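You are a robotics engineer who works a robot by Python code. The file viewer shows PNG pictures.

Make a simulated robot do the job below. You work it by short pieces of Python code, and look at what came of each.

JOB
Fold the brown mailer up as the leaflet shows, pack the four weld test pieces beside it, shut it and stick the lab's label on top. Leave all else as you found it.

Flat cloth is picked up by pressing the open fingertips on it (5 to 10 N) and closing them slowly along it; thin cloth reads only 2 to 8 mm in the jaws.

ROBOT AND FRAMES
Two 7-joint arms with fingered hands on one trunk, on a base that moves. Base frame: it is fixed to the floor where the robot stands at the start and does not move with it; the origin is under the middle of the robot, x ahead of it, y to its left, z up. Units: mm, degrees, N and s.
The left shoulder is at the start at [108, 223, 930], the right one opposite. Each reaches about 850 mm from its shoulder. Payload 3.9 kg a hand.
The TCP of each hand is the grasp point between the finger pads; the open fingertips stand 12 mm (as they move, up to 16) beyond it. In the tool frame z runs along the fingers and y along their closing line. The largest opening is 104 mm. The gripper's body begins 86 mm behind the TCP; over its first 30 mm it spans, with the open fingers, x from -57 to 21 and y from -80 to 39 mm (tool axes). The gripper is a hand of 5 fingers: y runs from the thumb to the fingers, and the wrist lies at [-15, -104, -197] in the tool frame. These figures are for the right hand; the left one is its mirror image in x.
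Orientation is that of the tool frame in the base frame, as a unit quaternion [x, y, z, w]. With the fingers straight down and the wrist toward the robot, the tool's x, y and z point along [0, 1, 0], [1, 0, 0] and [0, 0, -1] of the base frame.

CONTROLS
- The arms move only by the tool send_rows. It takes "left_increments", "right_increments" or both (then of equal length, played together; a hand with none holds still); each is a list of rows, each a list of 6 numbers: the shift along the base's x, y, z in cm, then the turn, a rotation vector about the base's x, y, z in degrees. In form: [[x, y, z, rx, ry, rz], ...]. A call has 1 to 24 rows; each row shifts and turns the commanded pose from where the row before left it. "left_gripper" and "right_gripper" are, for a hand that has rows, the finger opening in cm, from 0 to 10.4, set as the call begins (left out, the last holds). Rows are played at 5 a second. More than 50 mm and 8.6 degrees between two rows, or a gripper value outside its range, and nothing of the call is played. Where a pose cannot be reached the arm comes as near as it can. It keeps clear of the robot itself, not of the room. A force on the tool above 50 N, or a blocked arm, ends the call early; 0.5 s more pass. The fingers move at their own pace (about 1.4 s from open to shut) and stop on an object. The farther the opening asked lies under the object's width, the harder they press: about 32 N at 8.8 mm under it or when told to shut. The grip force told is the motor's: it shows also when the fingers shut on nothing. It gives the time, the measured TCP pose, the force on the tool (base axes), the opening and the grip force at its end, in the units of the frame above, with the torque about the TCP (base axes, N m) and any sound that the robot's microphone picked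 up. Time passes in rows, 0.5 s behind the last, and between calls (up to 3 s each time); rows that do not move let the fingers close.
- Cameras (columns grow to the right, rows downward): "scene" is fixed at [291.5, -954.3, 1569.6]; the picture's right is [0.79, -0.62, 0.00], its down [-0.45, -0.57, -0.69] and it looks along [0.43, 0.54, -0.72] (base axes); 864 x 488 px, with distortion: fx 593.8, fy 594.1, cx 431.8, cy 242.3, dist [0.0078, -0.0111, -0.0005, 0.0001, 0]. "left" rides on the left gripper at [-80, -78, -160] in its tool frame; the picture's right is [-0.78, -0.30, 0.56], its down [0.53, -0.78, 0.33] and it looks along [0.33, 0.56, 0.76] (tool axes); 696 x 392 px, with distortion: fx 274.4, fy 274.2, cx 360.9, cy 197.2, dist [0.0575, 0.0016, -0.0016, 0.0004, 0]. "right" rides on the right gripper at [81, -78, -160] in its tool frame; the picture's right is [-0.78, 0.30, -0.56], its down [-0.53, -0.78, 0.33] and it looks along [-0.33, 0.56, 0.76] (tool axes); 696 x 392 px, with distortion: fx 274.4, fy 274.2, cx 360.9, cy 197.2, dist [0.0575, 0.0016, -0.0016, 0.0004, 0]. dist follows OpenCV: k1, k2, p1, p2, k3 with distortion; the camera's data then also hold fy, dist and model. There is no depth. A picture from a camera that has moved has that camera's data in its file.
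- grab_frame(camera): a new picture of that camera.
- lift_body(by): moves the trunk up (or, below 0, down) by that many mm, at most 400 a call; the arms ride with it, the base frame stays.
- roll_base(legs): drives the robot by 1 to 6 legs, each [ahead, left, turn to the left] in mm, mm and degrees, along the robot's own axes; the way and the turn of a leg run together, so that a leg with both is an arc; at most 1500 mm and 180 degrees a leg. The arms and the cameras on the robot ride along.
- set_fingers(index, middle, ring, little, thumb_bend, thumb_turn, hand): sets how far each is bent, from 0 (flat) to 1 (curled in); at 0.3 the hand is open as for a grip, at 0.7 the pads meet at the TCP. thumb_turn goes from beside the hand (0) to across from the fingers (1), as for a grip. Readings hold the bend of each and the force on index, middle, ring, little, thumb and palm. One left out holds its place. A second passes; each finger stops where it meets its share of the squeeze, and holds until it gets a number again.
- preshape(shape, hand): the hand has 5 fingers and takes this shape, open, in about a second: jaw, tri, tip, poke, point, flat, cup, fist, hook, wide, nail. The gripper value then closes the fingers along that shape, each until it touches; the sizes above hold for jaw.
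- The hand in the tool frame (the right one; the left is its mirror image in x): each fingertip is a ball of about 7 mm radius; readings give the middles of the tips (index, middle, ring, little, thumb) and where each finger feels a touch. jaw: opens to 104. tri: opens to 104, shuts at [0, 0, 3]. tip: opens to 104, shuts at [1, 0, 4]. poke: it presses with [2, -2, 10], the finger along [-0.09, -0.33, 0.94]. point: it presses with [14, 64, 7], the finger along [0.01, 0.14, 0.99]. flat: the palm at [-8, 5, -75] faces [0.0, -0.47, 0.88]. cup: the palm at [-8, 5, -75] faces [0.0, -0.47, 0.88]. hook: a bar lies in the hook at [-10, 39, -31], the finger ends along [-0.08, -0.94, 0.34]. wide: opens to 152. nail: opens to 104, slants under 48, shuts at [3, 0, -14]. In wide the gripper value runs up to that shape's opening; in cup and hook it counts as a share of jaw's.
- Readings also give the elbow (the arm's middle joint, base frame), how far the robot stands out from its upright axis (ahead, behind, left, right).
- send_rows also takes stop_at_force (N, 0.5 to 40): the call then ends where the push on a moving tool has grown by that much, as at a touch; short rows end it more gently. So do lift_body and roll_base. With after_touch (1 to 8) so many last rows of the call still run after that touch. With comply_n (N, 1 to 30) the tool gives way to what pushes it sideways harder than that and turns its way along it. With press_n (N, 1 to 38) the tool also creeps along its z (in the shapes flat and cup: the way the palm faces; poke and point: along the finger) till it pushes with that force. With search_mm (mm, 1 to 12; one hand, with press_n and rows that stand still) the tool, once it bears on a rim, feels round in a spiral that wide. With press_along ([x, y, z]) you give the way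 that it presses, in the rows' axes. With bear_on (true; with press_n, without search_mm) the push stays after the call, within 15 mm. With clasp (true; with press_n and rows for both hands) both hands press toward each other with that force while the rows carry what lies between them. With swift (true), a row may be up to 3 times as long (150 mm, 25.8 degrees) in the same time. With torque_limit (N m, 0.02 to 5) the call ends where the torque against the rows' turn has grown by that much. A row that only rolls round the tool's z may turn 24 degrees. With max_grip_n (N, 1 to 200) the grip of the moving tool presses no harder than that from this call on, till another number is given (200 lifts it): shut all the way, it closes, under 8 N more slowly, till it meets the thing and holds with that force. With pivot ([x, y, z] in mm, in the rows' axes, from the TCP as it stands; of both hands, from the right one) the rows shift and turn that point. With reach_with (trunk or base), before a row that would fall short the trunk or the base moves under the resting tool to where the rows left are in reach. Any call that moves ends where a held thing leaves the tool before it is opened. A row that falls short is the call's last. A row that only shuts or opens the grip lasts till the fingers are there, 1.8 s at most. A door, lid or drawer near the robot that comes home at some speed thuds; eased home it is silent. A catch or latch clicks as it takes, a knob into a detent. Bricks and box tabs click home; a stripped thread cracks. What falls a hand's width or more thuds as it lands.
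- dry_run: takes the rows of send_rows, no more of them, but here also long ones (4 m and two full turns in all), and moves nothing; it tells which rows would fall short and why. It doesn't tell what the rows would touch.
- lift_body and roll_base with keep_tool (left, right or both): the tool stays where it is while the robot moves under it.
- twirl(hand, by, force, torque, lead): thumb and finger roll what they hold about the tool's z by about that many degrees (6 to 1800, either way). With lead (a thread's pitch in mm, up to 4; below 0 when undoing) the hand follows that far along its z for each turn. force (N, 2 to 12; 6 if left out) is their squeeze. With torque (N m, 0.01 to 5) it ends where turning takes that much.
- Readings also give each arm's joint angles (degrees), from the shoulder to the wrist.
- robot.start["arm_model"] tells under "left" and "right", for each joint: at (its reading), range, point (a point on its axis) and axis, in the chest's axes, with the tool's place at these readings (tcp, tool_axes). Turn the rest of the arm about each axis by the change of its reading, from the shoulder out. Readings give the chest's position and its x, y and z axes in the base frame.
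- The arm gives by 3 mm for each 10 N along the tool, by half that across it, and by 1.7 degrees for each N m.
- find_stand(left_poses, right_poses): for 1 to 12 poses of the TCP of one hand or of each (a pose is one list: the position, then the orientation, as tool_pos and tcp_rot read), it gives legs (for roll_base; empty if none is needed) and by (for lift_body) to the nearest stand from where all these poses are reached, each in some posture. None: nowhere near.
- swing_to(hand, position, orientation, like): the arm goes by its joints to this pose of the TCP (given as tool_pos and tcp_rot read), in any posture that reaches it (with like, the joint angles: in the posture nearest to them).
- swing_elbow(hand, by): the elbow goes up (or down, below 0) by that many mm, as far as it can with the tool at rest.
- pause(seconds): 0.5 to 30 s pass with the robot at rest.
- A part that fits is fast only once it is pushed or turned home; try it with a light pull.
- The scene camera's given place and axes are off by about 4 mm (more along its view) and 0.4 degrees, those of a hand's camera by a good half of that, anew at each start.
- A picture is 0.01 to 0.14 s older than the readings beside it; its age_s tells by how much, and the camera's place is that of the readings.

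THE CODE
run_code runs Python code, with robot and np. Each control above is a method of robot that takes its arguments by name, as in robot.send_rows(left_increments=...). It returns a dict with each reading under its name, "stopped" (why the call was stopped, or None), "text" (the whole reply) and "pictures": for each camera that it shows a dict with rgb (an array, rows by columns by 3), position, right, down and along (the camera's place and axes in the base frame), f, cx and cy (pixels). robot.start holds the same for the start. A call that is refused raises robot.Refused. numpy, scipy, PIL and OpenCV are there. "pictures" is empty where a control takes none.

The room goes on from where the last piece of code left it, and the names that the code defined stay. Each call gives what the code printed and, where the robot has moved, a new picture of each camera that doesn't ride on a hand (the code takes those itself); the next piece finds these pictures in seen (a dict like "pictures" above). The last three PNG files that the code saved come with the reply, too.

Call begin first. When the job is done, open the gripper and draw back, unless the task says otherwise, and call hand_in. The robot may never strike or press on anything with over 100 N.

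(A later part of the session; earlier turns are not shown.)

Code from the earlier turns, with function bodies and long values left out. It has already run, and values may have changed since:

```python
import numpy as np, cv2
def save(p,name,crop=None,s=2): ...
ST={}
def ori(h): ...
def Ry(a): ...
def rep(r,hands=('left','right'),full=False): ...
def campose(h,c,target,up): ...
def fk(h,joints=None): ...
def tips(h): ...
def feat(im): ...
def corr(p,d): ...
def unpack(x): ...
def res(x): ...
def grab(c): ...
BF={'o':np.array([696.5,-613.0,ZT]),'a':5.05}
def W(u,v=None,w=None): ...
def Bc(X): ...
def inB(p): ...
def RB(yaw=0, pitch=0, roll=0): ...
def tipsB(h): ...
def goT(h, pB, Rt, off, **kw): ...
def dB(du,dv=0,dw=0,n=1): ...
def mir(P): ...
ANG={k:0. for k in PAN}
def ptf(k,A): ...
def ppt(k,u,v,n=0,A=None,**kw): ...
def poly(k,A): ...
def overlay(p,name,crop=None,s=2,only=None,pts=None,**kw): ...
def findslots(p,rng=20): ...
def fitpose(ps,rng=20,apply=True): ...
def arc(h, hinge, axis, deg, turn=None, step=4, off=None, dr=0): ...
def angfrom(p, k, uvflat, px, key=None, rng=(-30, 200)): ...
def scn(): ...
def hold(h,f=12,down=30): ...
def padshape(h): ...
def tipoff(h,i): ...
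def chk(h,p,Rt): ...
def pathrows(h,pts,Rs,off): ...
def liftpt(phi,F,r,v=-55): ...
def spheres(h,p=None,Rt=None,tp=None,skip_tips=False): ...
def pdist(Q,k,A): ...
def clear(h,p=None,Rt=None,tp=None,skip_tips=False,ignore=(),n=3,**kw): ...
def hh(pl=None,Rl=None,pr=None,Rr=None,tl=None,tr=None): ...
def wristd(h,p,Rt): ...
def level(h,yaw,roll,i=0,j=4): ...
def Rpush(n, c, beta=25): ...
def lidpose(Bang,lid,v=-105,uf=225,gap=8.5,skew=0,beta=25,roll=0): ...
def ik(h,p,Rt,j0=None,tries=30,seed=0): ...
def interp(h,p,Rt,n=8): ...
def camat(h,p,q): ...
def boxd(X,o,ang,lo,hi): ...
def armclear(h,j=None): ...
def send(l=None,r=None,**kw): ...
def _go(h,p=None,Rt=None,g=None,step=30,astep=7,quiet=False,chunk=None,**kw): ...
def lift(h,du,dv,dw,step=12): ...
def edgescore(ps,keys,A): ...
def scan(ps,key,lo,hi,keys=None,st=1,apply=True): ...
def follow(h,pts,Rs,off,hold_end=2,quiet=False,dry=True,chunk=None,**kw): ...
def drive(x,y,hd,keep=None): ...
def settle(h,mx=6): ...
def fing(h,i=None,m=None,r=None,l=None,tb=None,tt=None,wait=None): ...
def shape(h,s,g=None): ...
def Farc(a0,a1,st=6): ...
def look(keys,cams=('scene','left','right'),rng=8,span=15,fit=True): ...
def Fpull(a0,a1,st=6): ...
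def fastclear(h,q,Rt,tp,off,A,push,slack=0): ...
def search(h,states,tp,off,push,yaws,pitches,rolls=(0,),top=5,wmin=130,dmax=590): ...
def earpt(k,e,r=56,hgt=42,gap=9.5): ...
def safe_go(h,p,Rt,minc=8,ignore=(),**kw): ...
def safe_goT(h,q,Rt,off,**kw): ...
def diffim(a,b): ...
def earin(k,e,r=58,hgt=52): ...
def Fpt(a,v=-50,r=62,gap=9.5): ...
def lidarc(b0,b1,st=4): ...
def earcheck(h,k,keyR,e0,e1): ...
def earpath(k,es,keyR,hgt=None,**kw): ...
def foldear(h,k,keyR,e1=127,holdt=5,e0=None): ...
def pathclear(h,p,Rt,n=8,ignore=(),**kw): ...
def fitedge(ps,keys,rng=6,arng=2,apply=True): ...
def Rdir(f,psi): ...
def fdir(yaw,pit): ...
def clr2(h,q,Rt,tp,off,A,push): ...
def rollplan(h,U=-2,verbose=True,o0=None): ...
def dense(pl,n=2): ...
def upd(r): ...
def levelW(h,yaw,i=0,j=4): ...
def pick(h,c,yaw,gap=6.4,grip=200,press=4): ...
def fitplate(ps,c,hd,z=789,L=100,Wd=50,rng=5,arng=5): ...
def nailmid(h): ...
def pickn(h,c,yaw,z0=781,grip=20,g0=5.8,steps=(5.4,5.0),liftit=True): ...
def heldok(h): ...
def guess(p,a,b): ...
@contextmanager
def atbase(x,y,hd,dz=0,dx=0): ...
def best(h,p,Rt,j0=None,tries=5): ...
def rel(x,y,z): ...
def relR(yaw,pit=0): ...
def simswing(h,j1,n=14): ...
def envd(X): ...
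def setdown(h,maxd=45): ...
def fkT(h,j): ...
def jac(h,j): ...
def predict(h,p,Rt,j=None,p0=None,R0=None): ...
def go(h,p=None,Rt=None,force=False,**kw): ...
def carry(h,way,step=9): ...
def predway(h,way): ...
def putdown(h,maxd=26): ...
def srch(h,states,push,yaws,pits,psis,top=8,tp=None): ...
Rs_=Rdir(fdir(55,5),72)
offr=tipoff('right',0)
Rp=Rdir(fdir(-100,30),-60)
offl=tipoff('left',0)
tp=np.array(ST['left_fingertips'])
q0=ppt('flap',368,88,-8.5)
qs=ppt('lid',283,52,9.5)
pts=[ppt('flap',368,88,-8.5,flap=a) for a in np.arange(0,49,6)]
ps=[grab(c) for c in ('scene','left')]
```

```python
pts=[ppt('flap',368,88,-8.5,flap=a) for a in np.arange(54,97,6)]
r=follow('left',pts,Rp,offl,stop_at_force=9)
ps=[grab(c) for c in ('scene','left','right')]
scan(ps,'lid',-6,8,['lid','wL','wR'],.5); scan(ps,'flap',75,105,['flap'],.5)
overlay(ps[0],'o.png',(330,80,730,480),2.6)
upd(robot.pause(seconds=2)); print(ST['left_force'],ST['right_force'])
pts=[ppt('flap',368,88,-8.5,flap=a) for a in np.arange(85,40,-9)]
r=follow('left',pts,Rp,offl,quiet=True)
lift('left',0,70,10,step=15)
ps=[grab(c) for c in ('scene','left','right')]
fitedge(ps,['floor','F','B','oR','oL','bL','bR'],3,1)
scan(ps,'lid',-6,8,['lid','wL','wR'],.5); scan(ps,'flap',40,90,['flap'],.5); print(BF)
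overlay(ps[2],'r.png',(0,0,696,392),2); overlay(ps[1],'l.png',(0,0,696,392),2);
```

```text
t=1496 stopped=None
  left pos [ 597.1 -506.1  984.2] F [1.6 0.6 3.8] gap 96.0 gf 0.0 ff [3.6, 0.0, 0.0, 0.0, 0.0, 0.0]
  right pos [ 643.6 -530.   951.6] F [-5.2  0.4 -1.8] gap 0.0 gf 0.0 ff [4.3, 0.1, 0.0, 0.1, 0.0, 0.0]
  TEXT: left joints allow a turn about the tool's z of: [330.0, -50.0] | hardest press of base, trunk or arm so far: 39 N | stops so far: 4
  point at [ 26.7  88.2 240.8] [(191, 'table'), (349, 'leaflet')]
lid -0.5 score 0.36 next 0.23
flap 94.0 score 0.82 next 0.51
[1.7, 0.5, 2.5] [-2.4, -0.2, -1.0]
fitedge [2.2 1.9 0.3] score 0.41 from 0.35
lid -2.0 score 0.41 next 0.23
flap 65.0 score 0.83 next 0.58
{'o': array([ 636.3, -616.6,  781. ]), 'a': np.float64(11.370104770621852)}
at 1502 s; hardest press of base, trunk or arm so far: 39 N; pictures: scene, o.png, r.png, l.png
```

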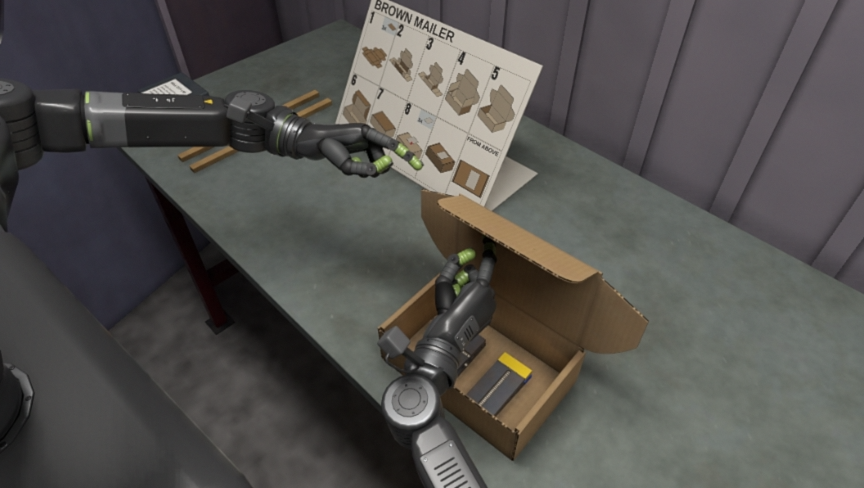

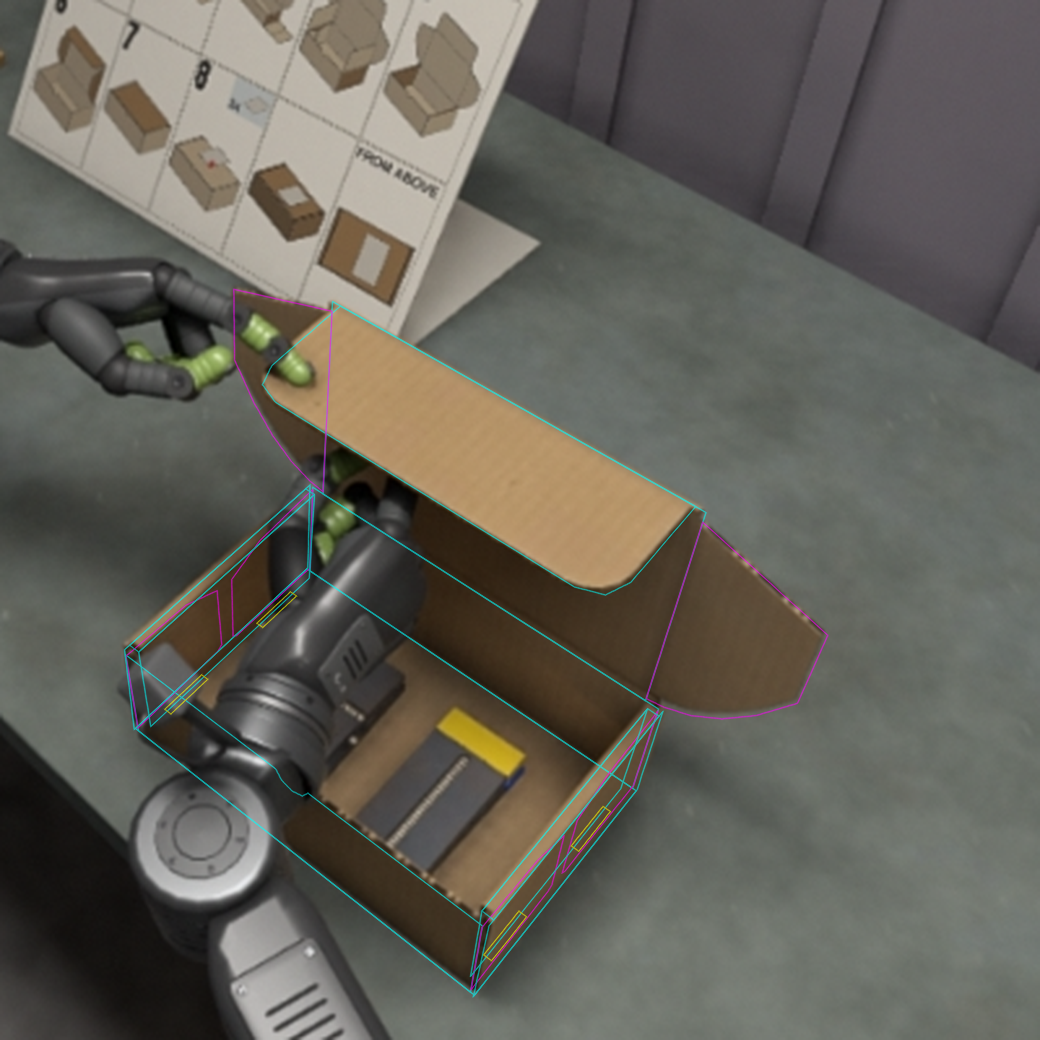

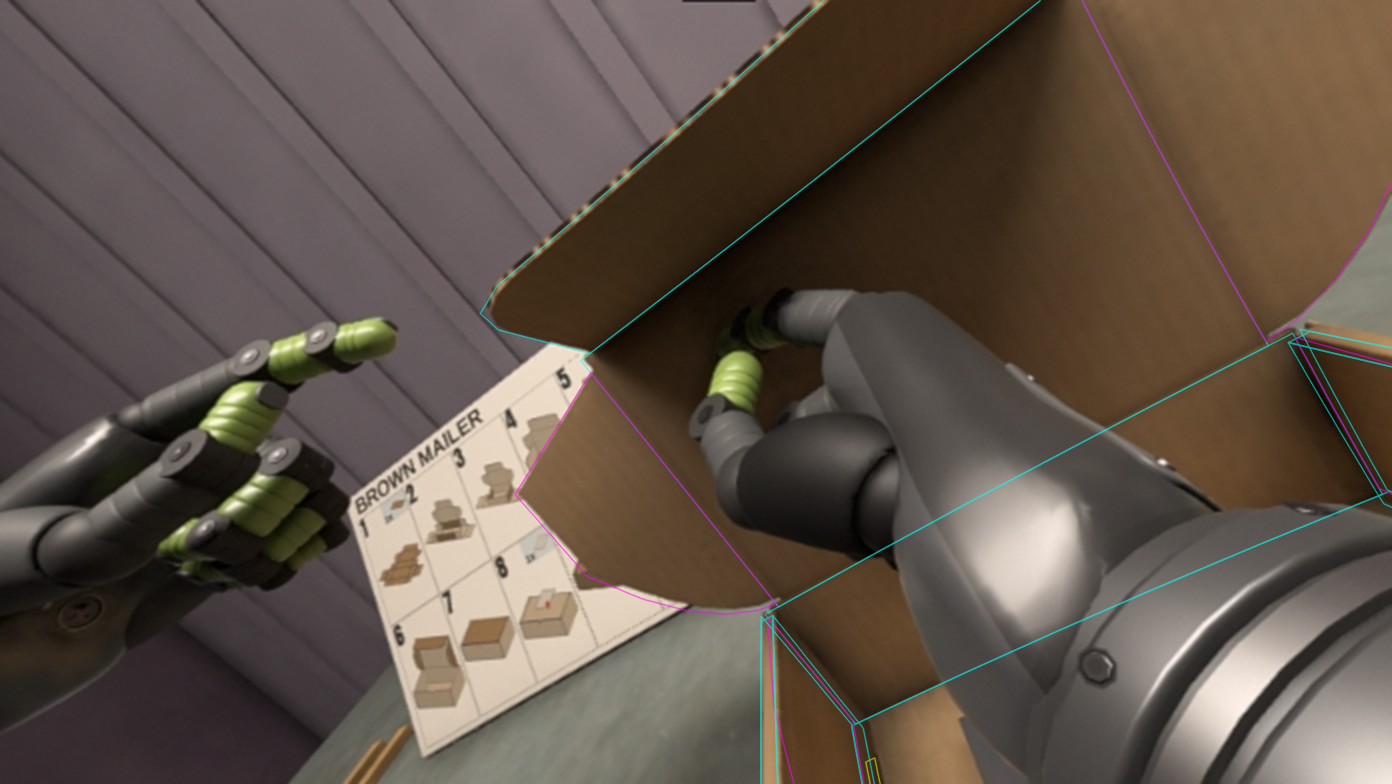

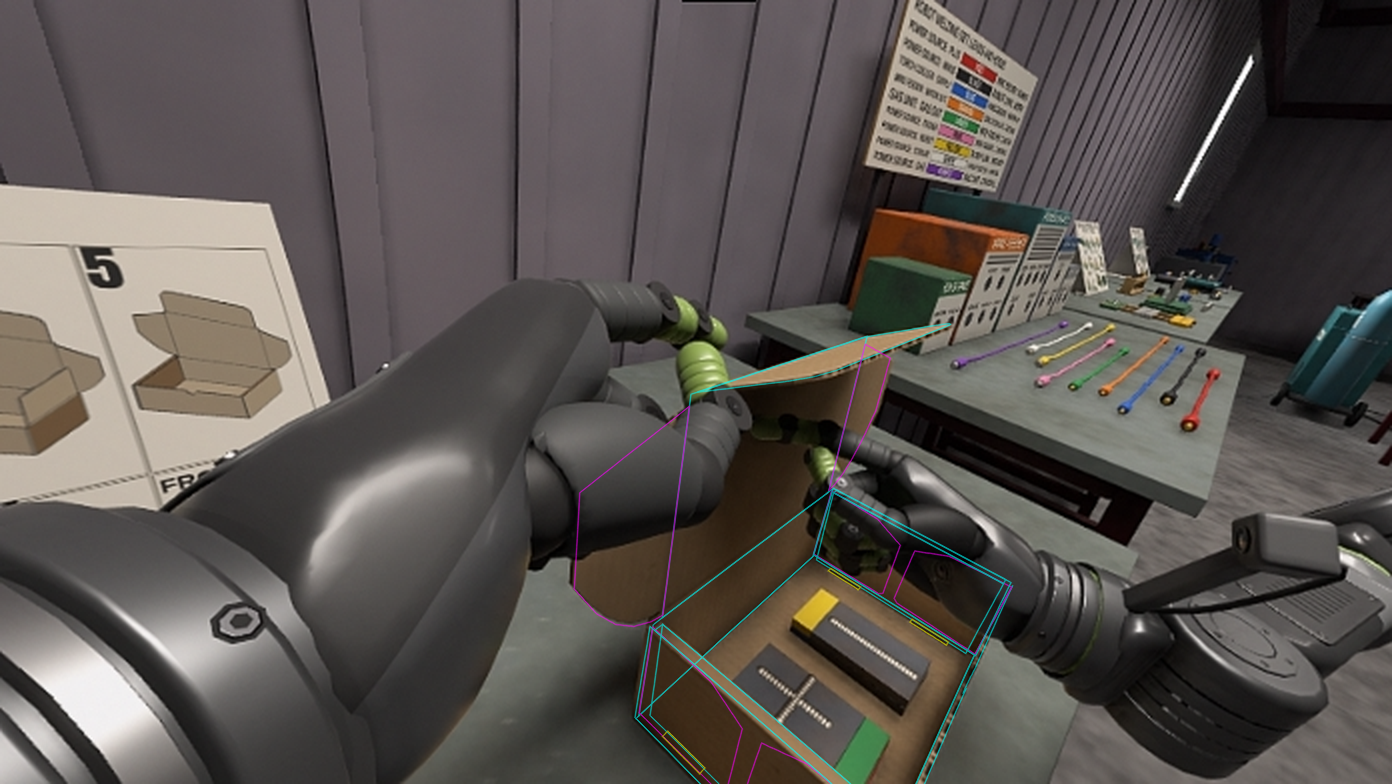

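```python
print(clear('right',n=4,wL=100))
srch('left',[(ppt('wL',258,165,-8.5,wL=a),dict(ANG,wL=a)) for a in (-5,0,30,60,97)],['wL'],(-110,-100,-90),(0,15,30,45),(-90,-75,-60,-45),10)
```

```text
[(6, 'lid', 'tip'), (29, 'flap', 'tip'), (34, 'wL', 'tip_ip'), (37, 'F', 'flange')]
((-110, 15, -75), 6, ('wL', 'mid'), 498, 568, array([ 24., 413., 162.])) (43, 7) (107, 'table') [ 57.  49. -85.  61.   2.  62. 129.]
((-110, 0, -90), 5, ('wL', 'mid'), 490, 558, array([  7., 407., 151.])) (28, 7) (96, 'table') [ 57.  50. -87.  64.   8.  61. 144.]
((-110, 45, -60), 5, ('wL', 'mid'), 481, 556, array([ 48., 412., 243.])) (46, 7) (189, 'table') [ 69.  51. -88.  65. -19.  57. 120.]
((-110, 15, -90), 5, ('wL', 'mid'), 463, 534, array([  7., 407., 203.])) (26, 7) (149, 'table') [ 64.  55. -91.  73.  -2.  50. 146.]
((-110, 30, -75), 5, ('wL', 'mid'), 470, 542, array([ 23., 411., 217.])) (40, 7) (162, 'table') [ 65.  54. -89.  70. -10.  52. 132.]
((-110, 30, -90), 4, ('wL', 'mid'), 433, 507, array([  3., 395., 254.])) (20, 7) (200, 'table') [ 74.  59. -98.  82. -16.  40. 152.]
((-110, 45, -75), 4, ('wL', 'pip'), 439, 514, array([ 17., 395., 269.])) (33, 7) (216, 'table') [ 75.  57. -96.  79. -24.  42. 139.]
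((-100, 45, -45), 3, ('wL', 'mid'), 485, 559, array([ 42., 415., 221.])) (48, 7) (166, 'table') [ 63.  50. -83.  64. -15.  57. 107.]
((-110, 30, -60), 6, ('wL', 'mid'), 512, 583, array([ 51., 420., 184.])) (47, 7) (129, 'table') [ 61.  46. -84.  55.  -7.  67. 116.]
((-100, 15, -60), 3, ('wL', 'mid'), 503, 569, array([  6., 402., 126.])) (49, 7) (69, 'table') [ 49.  47. -76.  61.   8.  61. 109.]
at 1502 s; hardest press of base, trunk or arm so far: 39 N; pictures: none, as the robot has not moved
```

```python
Rw=Rdir(fdir(-110,30),-75); q0=ppt('wL',258,165,-8.5)
safe_goT('left',(70,250,260),Rw,offl,step=20)
safe_goT('left',q0+[8,60,0],Rw,offl,step=20)
safe_goT('left',q0+[7,0,0],Rw,offl,minc=3,step=12)
ANG['lid']=-1
pts=[ppt('wL',258,165,-8.5,wL=a) for a in np.arange(0,99,7)]
r=follow('left',pts,Rw,offl,stop_at_force=8)
ps=[grab(c) for c in ('scene','left','right')]
scan(ps,'lid',-6,8,['lid','wR','flap'],.5); scan(ps,'wL',75,108,['wL'],.5)
overlay(ps[0],'o.png',(330,80,730,480),2.6); overlay(ps[2],'r.png',(0,0,696,392),2);
```

```text
t=1512 stopped=None
  left pos [ 588.7 -475.5  938.9] F [-0.4  1.2 -0.1] gap 96.0 gf 0.0 ff [1.4, 0.1, 0.0, 0.0, 0.0, 0.1]
  right pos [ 645.8 -530.4  953.1] F [ 0.1 -1.1  0.3] gap 96.0 gf 0.1 ff [0.1, 0.0, 0.0, 0.0, 0.0, 0.1]
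  TEXT: left joints allow a turn about the tool's z of: [100.0, -40.0] | hardest press of base, trunk or arm so far: 39 N | stops so far: 4
  point at [ 29.1 114.7 183.4] [(165, 'table'), (324, 'leaflet')]
lid -2.5 score 0.51 next 0.25
wL 98.0 score 0.54 next 0.44
at 1512 s; hardest press of base, trunk or arm so far: 39 N; pictures: scene, o.png, r.png
```

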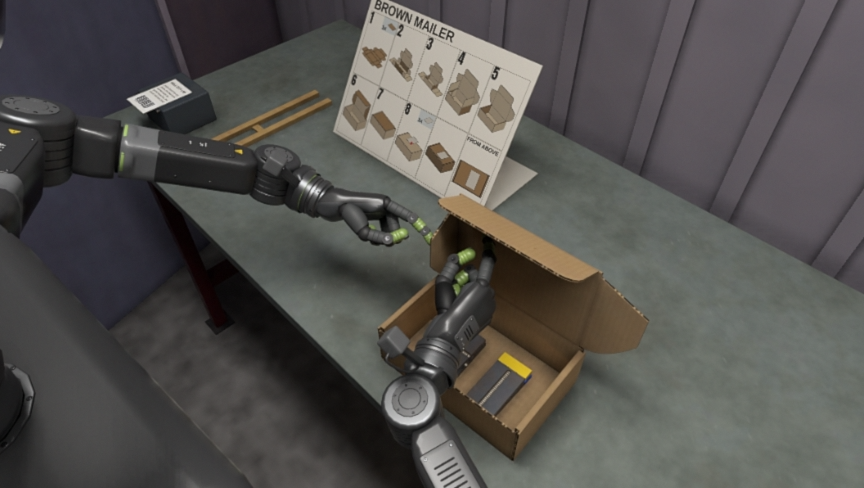

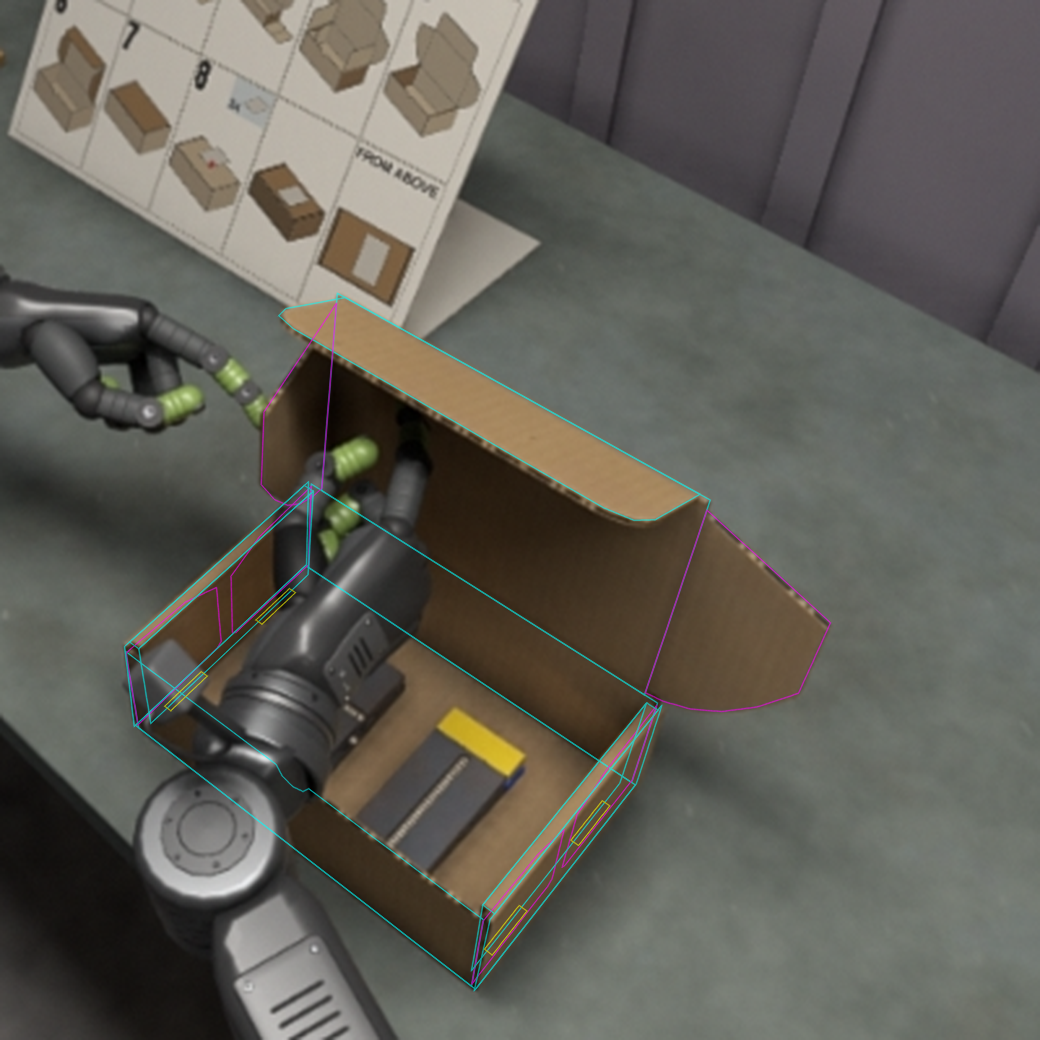

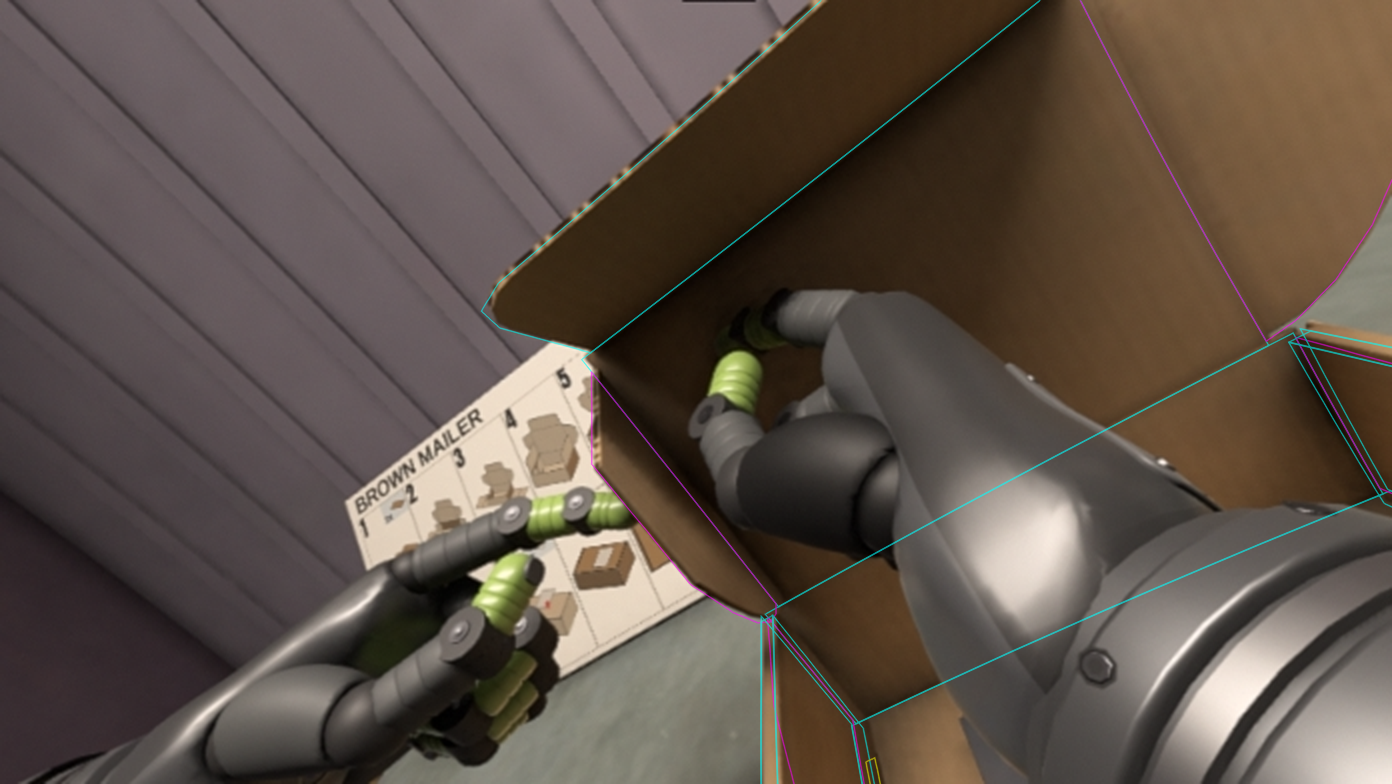

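```python
upd(robot.pause(seconds=2))
pts=[ppt('wL',258,165,-8.5,wL=a) for a in np.arange(88,50,-9)]
r=follow('left',pts,Rw,offl,quiet=True)
lift('left',-10,50,0,step=15)
ps=[grab(c) for c in ('scene','left','right')]
scan(ps,'wL',55,90,['wL'],.5)
# right hand out
lift('right',-60,-30,0,step=15)
Rwr=Rdir(fdir(110,30),75); q0=ppt('wR',258,-165,-8.5)
print(predway('right',[(W(-60,-130,215)-Rs_.apply(offr),Rs_),(W(-20,-250,215)-Rwr.apply(offr),Rwr),(W(q0+[8,-60,0])-Rwr.apply(offr),Rwr),(W(q0)-Rwr.apply(offr),Rwr)]))
Rsl=Rdir(fdir(-55,5),-72); qs=ppt('lid',283,-52,9.5)
print(predway('left',[(W(-50,190,205)-Rsl.apply(offl),Rsl),(W(qs+[-70,60,0])-Rsl.apply(offl),Rsl),(W(qs)-Rsl.apply(offl),Rsl)]))
```

```text
wL 70.0 score 0.53 next 0.42
(26, 4) (113, 'table') [ 12.  56. -71. 128.  99.  55.   3.] [  339. -1166.  1025.] 317
(25, 4) (122, 'machines') [ 54.  81. -79.  92. -20.  51. 138.] [  366. -1219.  1179.] 484
(30, 7) (84, 'machines') [ 60.  58. -79.  64. -25.  57. 142.] [  462. -1145.  1124.] 578
(26, 7) (97, 'machines') [ 60.  58. -81.  76. -27.  46. 146.] [  462. -1145.  1124.] 547
84
(27, 4) (141, 'table') [-10.  64. -44. 127.  99.  41.  13.] [  86. -201. 1058.] 332
(27, 4) (138, 'table') [ 10.  29. -58. 118. 122.  42. -29.] [ 185. -329.  925.] 385
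(37, 5) (112, 'table') [ 20.  16. -59. 103. 127.  41. -32.] [ 257. -382.  918.] 450
112
at 1518 s; hardest press of base, trunk or arm so far: 39 N; pictures: scene
```

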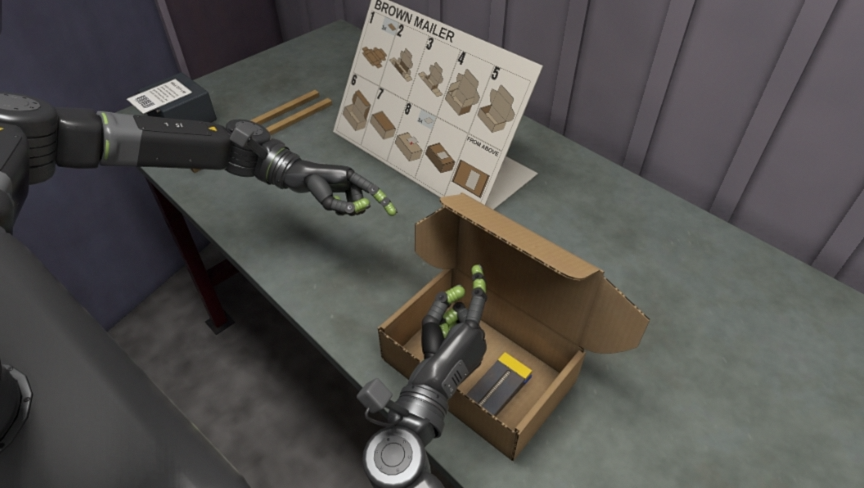

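```python
Rwr=Rdir(fdir(108,32),66); tp=np.array(ST['right_fingertips'])
print([clr2('right',ppt('wR',258,-165,-8.5,wR=a),Rwr,tp,offr,dict(ANG,wR=a),['wR'])[0] for a in (0,50,98)])
way=[(W(-50,-120,215)-Rs_.apply(offr),Rs_),(W(0,-215,215)-Rwr.apply(offr),Rwr),(W(q0+[8,-40,5])-Rwr.apply(offr),Rwr),(W(q0+[7,0,0])-Rwr.apply(offr),Rwr),(W(ppt('wR',258,-165,-8.5,wR=98))-Rwr.apply(offr),Rwr)]
if predway('right',way)>70:
    for p_,R_ in way[:2]:
        safe_go('right',p_,R_,step=20,astep=5); print(ST['right_joint angles'],ST['right_elbow'],armclear('right'))
    safe_goT('left',(-40,185,210),Rsl,offl,step=20,astep=5)
    safe_goT('left',qs+[-75,60,0],Rsl,offl,step=20); safe_goT('left',qs+[-25,0,0],Rsl,offl,step=20); safe_goT('left',qs,Rsl,offl,minc=-1,step=10)
    print(ST['left_joint angles'],ST['left_elbow'],armclear('left'),tipsB('left')[0],qs)
    safe_go('right',*way[2],step=15); safe_go('right',*way[3],step=12,minc=3); print(ST['right_joint angles'],ST['right_elbow'],armclear('right'))
    ps=[grab(c) for c in ('scene','left','right')]
    overlay(ps[0],'o.png',(330,80,730,480),2.6); overlay(ps[2],'r.png',(0,0,696,392),2);
```

```text
[(6.102769184663725, 'wR', 'mid'), (20.01865296008401, 'wR', 'mid'), (24.53031248087214, 'wR', 'mid')]
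(27, 4) (112, 'table') [ 13.  54. -71. 127. 101.  55.   1.] [  344. -1156.  1016.] 322
(27, 4) (124, 'machines') [ 67.  75. -94.  90. -11.  49. 124.] [  400. -1202.  1173.] 492
(47, 7) (99, 'machines') [ 67.  55. -93.  63. -11.  57. 125.] [  478. -1133.  1137.] 580
(46, 7) (112, 'machines') [ 67.  54. -93.  68. -11.  50. 126.] [  481. -1129.  1134.] 566
(46, 7) (146, 'machines') [ 65.  62. -94.  92. -12.  34. 126.] [  449. -1162.  1143.] 490
[13.2, 54.4, -71.8, 126.8, 100.2, 55.3, 2.3] [347.6, -1158.6, 1018.5] [(146, 'table'), (168, 'neigh')]
[63.7, 71.3, -90.9, 86.7, -4.1, 54.6, 118.2] [418.6, -1196.0, 1160.3] [(120, 'machines'), (135, 'neigh')]
[17.2, 12.3, -55.3, 97.9, 108.9, 36.0, -20.3] [249.6, -409.0, 910.6] [(93, 'table'), (420, 'leaflet')] [ 76.4 -51.3 206.2] [ 76.7 -52.  205.8]
[65.8, 50.1, -92.1, 62.6, -3.4, 57.6, 119.1] [495.3, -1111.7, 1123.3] [(138, 'machines'), (139, 'neigh')]
at 1541 s; hardest press of base, trunk or arm so far: 39 N; pictures: scene, o.png, r.png
```

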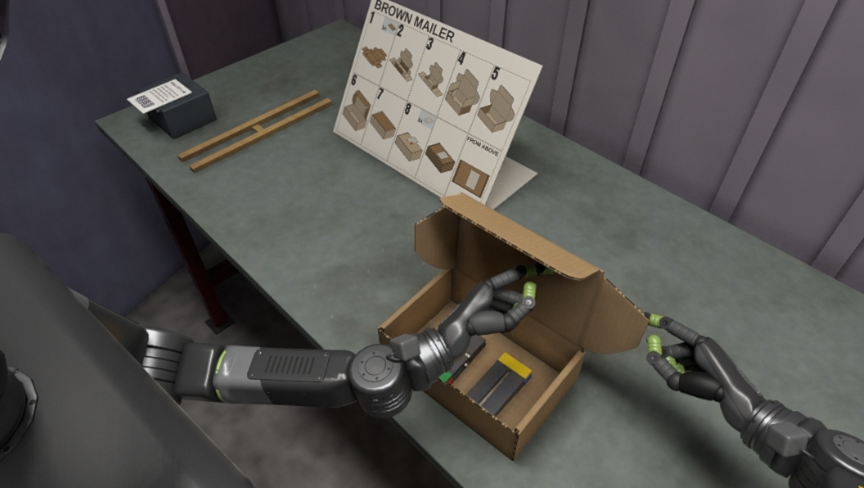

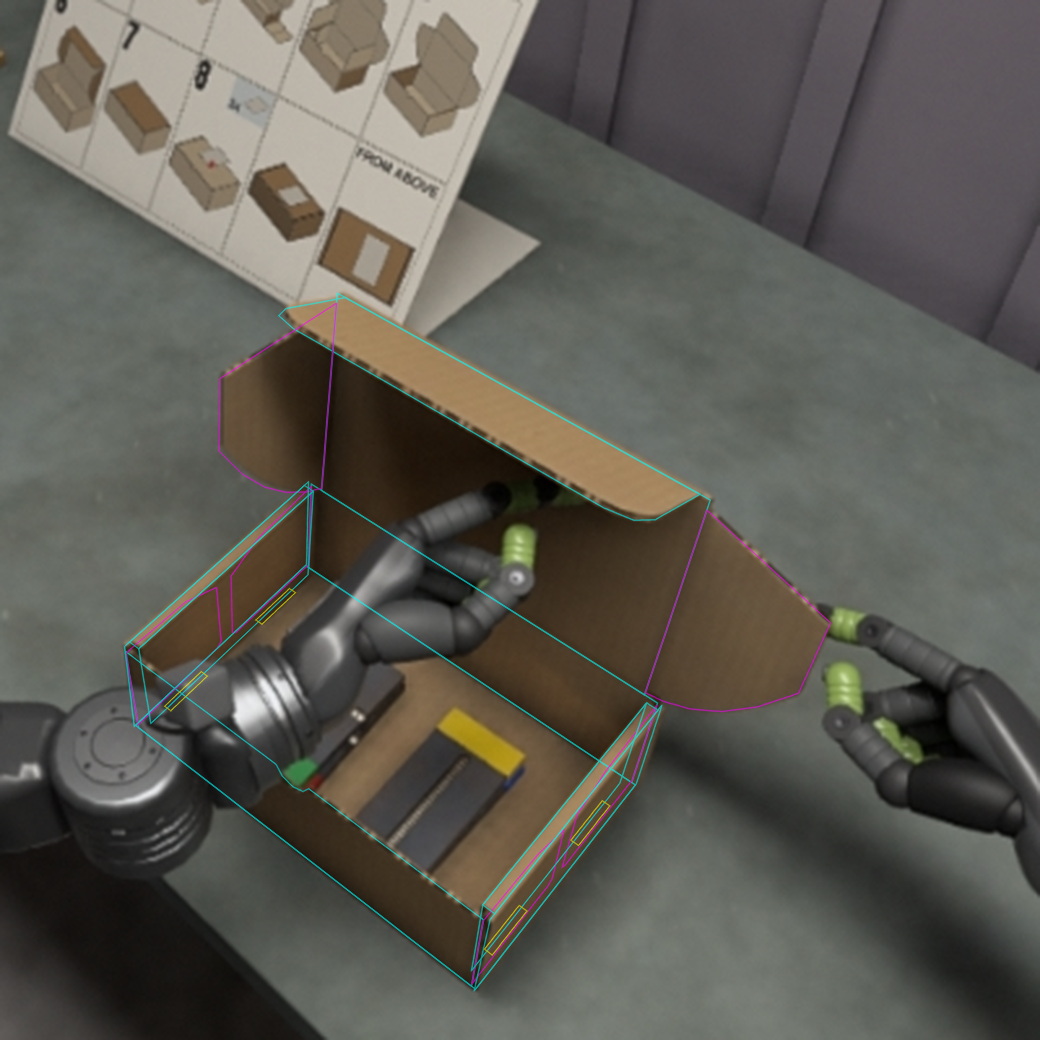

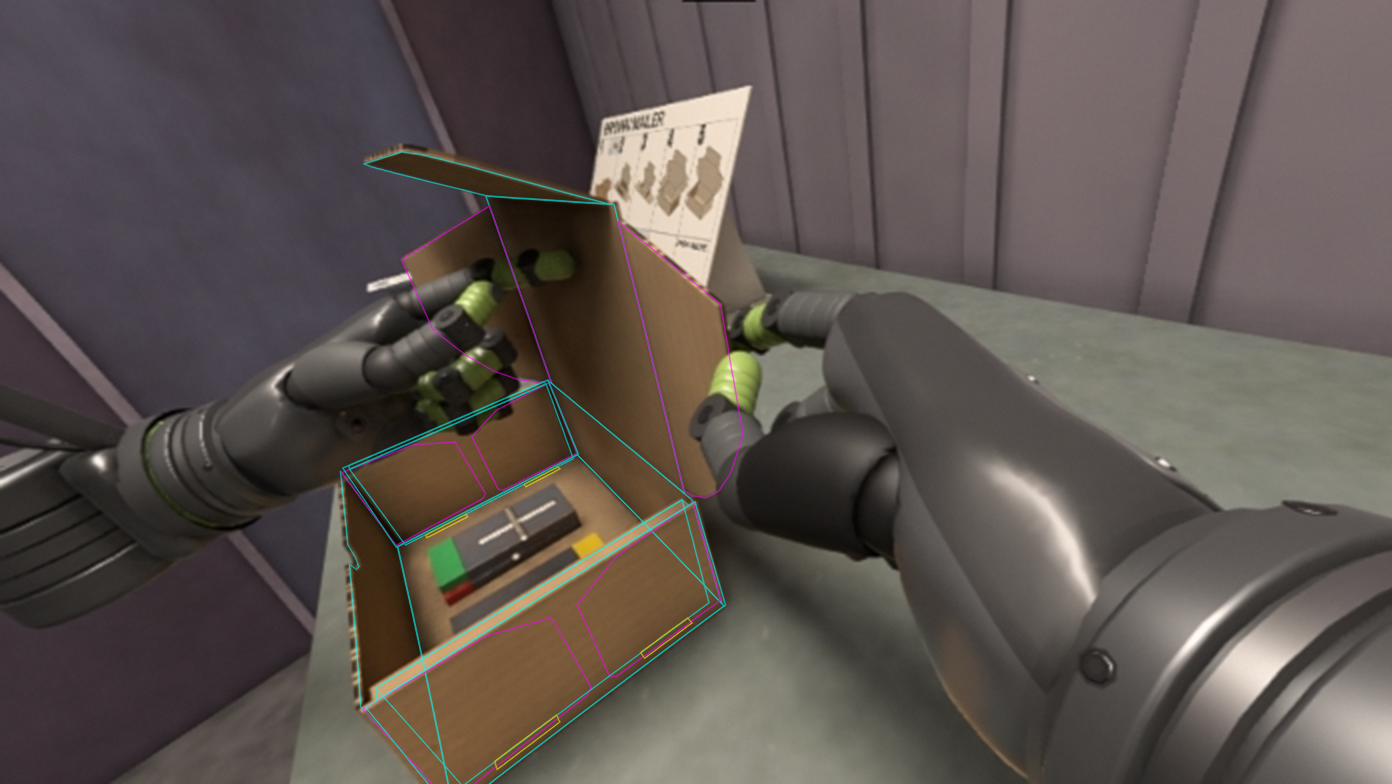

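```python
ANG['lid']=-1.5
pts=[ppt('wR',258,-165,-8.5,wR=a) for a in np.arange(0,99,7)]
r=follow('right',pts,Rwr,offr,stop_at_force=8)
ps=[grab(c) for c in ('scene','left')]
scan(ps,'wR',75,108,['wR'],.5)
upd(robot.pause(seconds=2.5))
pts=[ppt('wR',258,-165,-8.5,wR=a) for a in np.arange(88,50,-9)]
r=follow('right',pts,Rwr,offr,quiet=True)
lift('right',-10,-40,0,step=15)
lift('left',-60,40,0,step=15)
ps=[grab(c) for c in ('scene','left','right')]
fitedge(ps,['floor','F','B','oR','oL','bL','bR'],3,1)
scan(ps,'lid',-8,8,['lid','flap'],.5); scan(ps,'wR',55,90,['wR'],.5); scan(ps,'wL',55,90,['wL'],.5); scan(ps,'flap',50,80,['flap'],.5); print(BF)
overlay(ps[0],'o.png',(330,80,730,480),2.6); overlay(ps[2],'r.png',(0,0,696,392),2);
```

```text
t=1547 stopped=None
  left pos [ 681.3 -691.   955.8] F [-0.2  0.4  0.6] gap 96.1 gf 0.0 ff [0.0, 0.1, 0.1, 0.1, 0.0, 0.1]
  right pos [ 651.3 -765.4  930.7] F [-0.3 -0.9  0.5] gap 0.1 gf 0.0 ff [1.4, 0.1, 0.0, 0.1, 0.0, 0.1]
  TEXT: right joints allow a turn about the tool's z of: [50.0, -90.0] | hardest press of base, trunk or arm so far: 39 N | stops so far: 4
  point at [  28.5 -113.6  182.6] [(153, 'table'), (172, 'neigh')]
wR 99.5 score 0.72 next 0.60
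fitedge [-2.1 -1.  -0.1] score 0.54 from 0.52
lid -4.5 score 0.66 next 0.36
wR 76.5 score 0.62 next 0.61
wL 67.5 score 0.56 next 0.47
flap 68.0 score 0.90 next 0.53
{'o': array([ 634.5, -618. ,  781. ]), 'a': np.float64(11.310436630058623)}
at 1553 s; hardest press of base, trunk or arm so far: 39 N; pictures: scene, o.png, r.png
```

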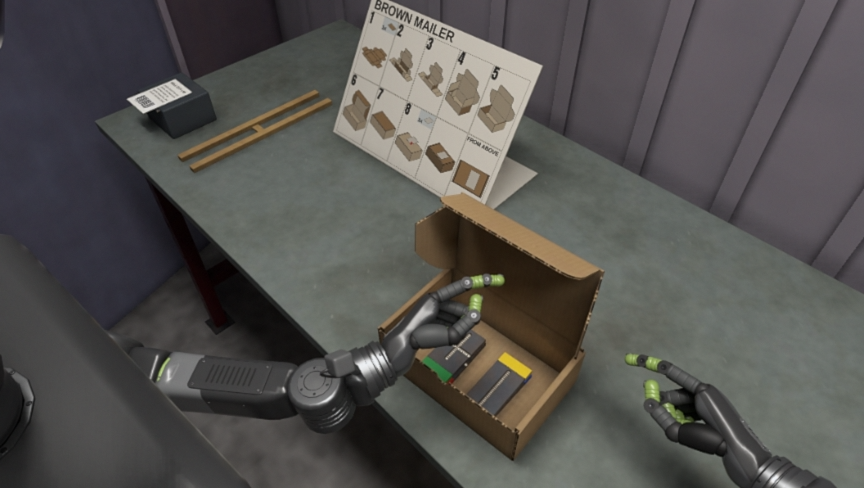

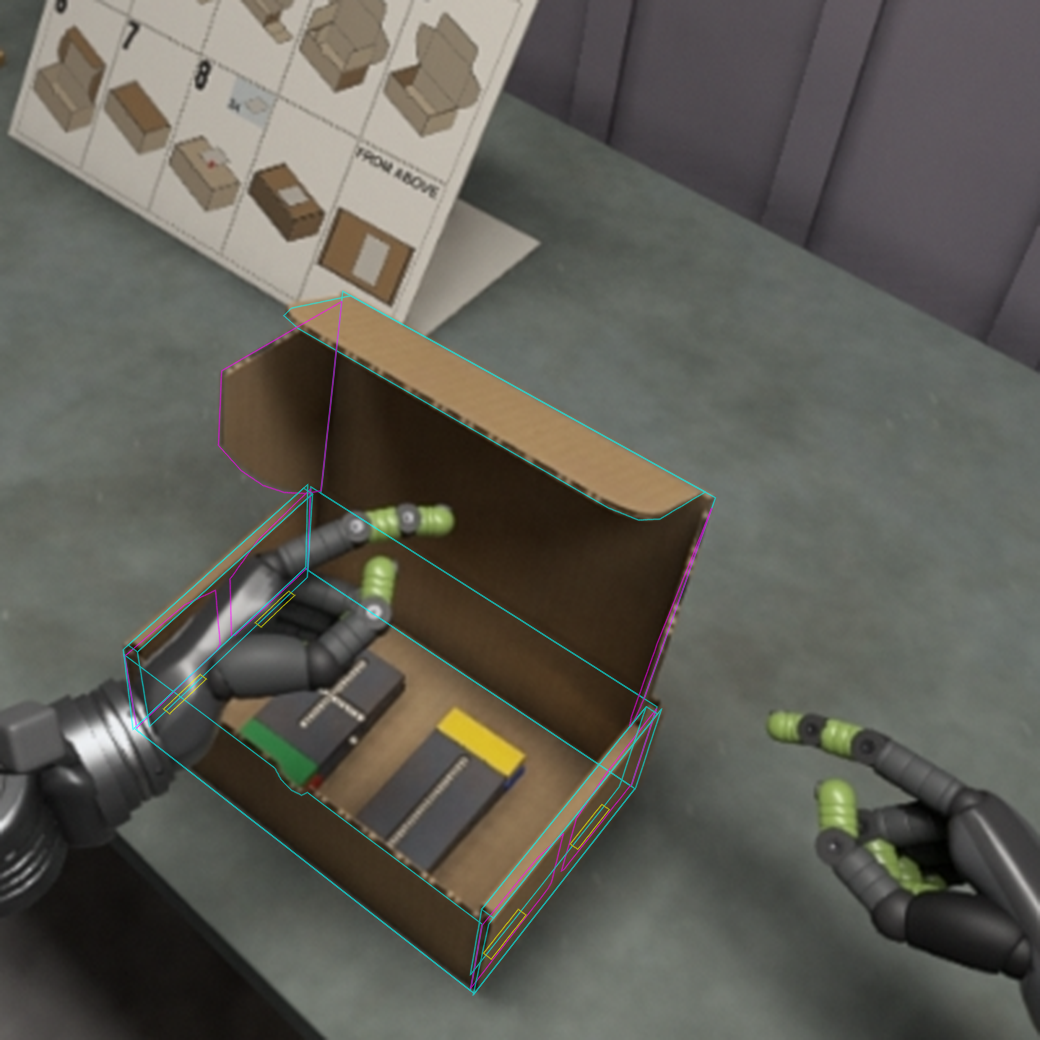

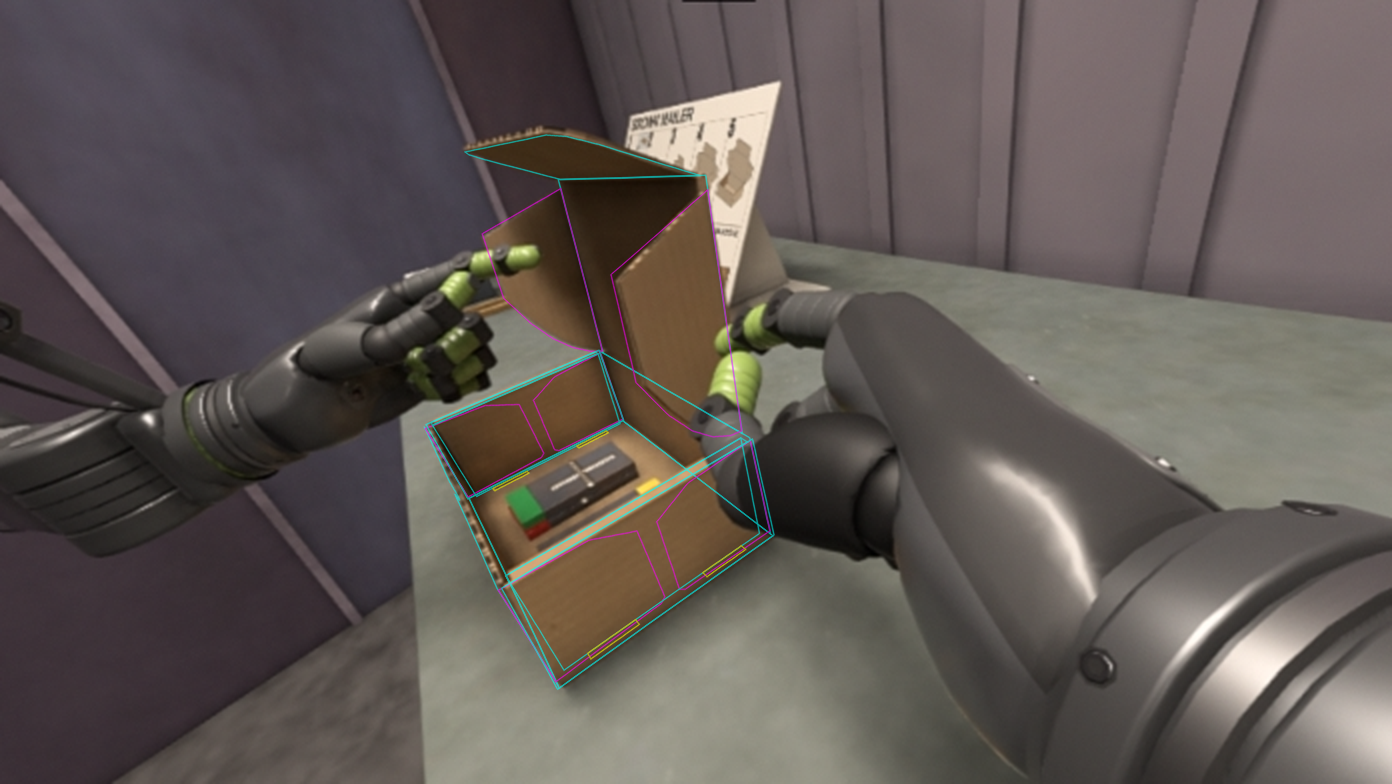

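```python
import inspect
print(ANG, BF)
p=scn(); overlay(p,'a.png',(330,80,730,480),2.6)
pl=grab('left'); save(pl,'b.png',None,1.6)
pr=grab('right'); save(pr,'c.png',None,1.6)
```

```text
{'floor': 0.0, 'F': 88.0, 'B': 89.5, 'lid': -4.5, 'flap': 68.0, 'eFL': 90, 'eBL': 90, 'wL': 67.5, 'oL': 90, 'bL': 90, 'iL': 90, 'eFR': 90, 'eBR': 90, 'wR': 76.5, 'oR': 90, 'bR': 90, 'iR': 90} {'o': array([ 634.5, -618. ,  781. ]), 'a': np.float64(11.310436630058623)}
at 1553 s; hardest press of base, trunk or arm so far: 39 N; pictures: a.png, b.png, c.png
```

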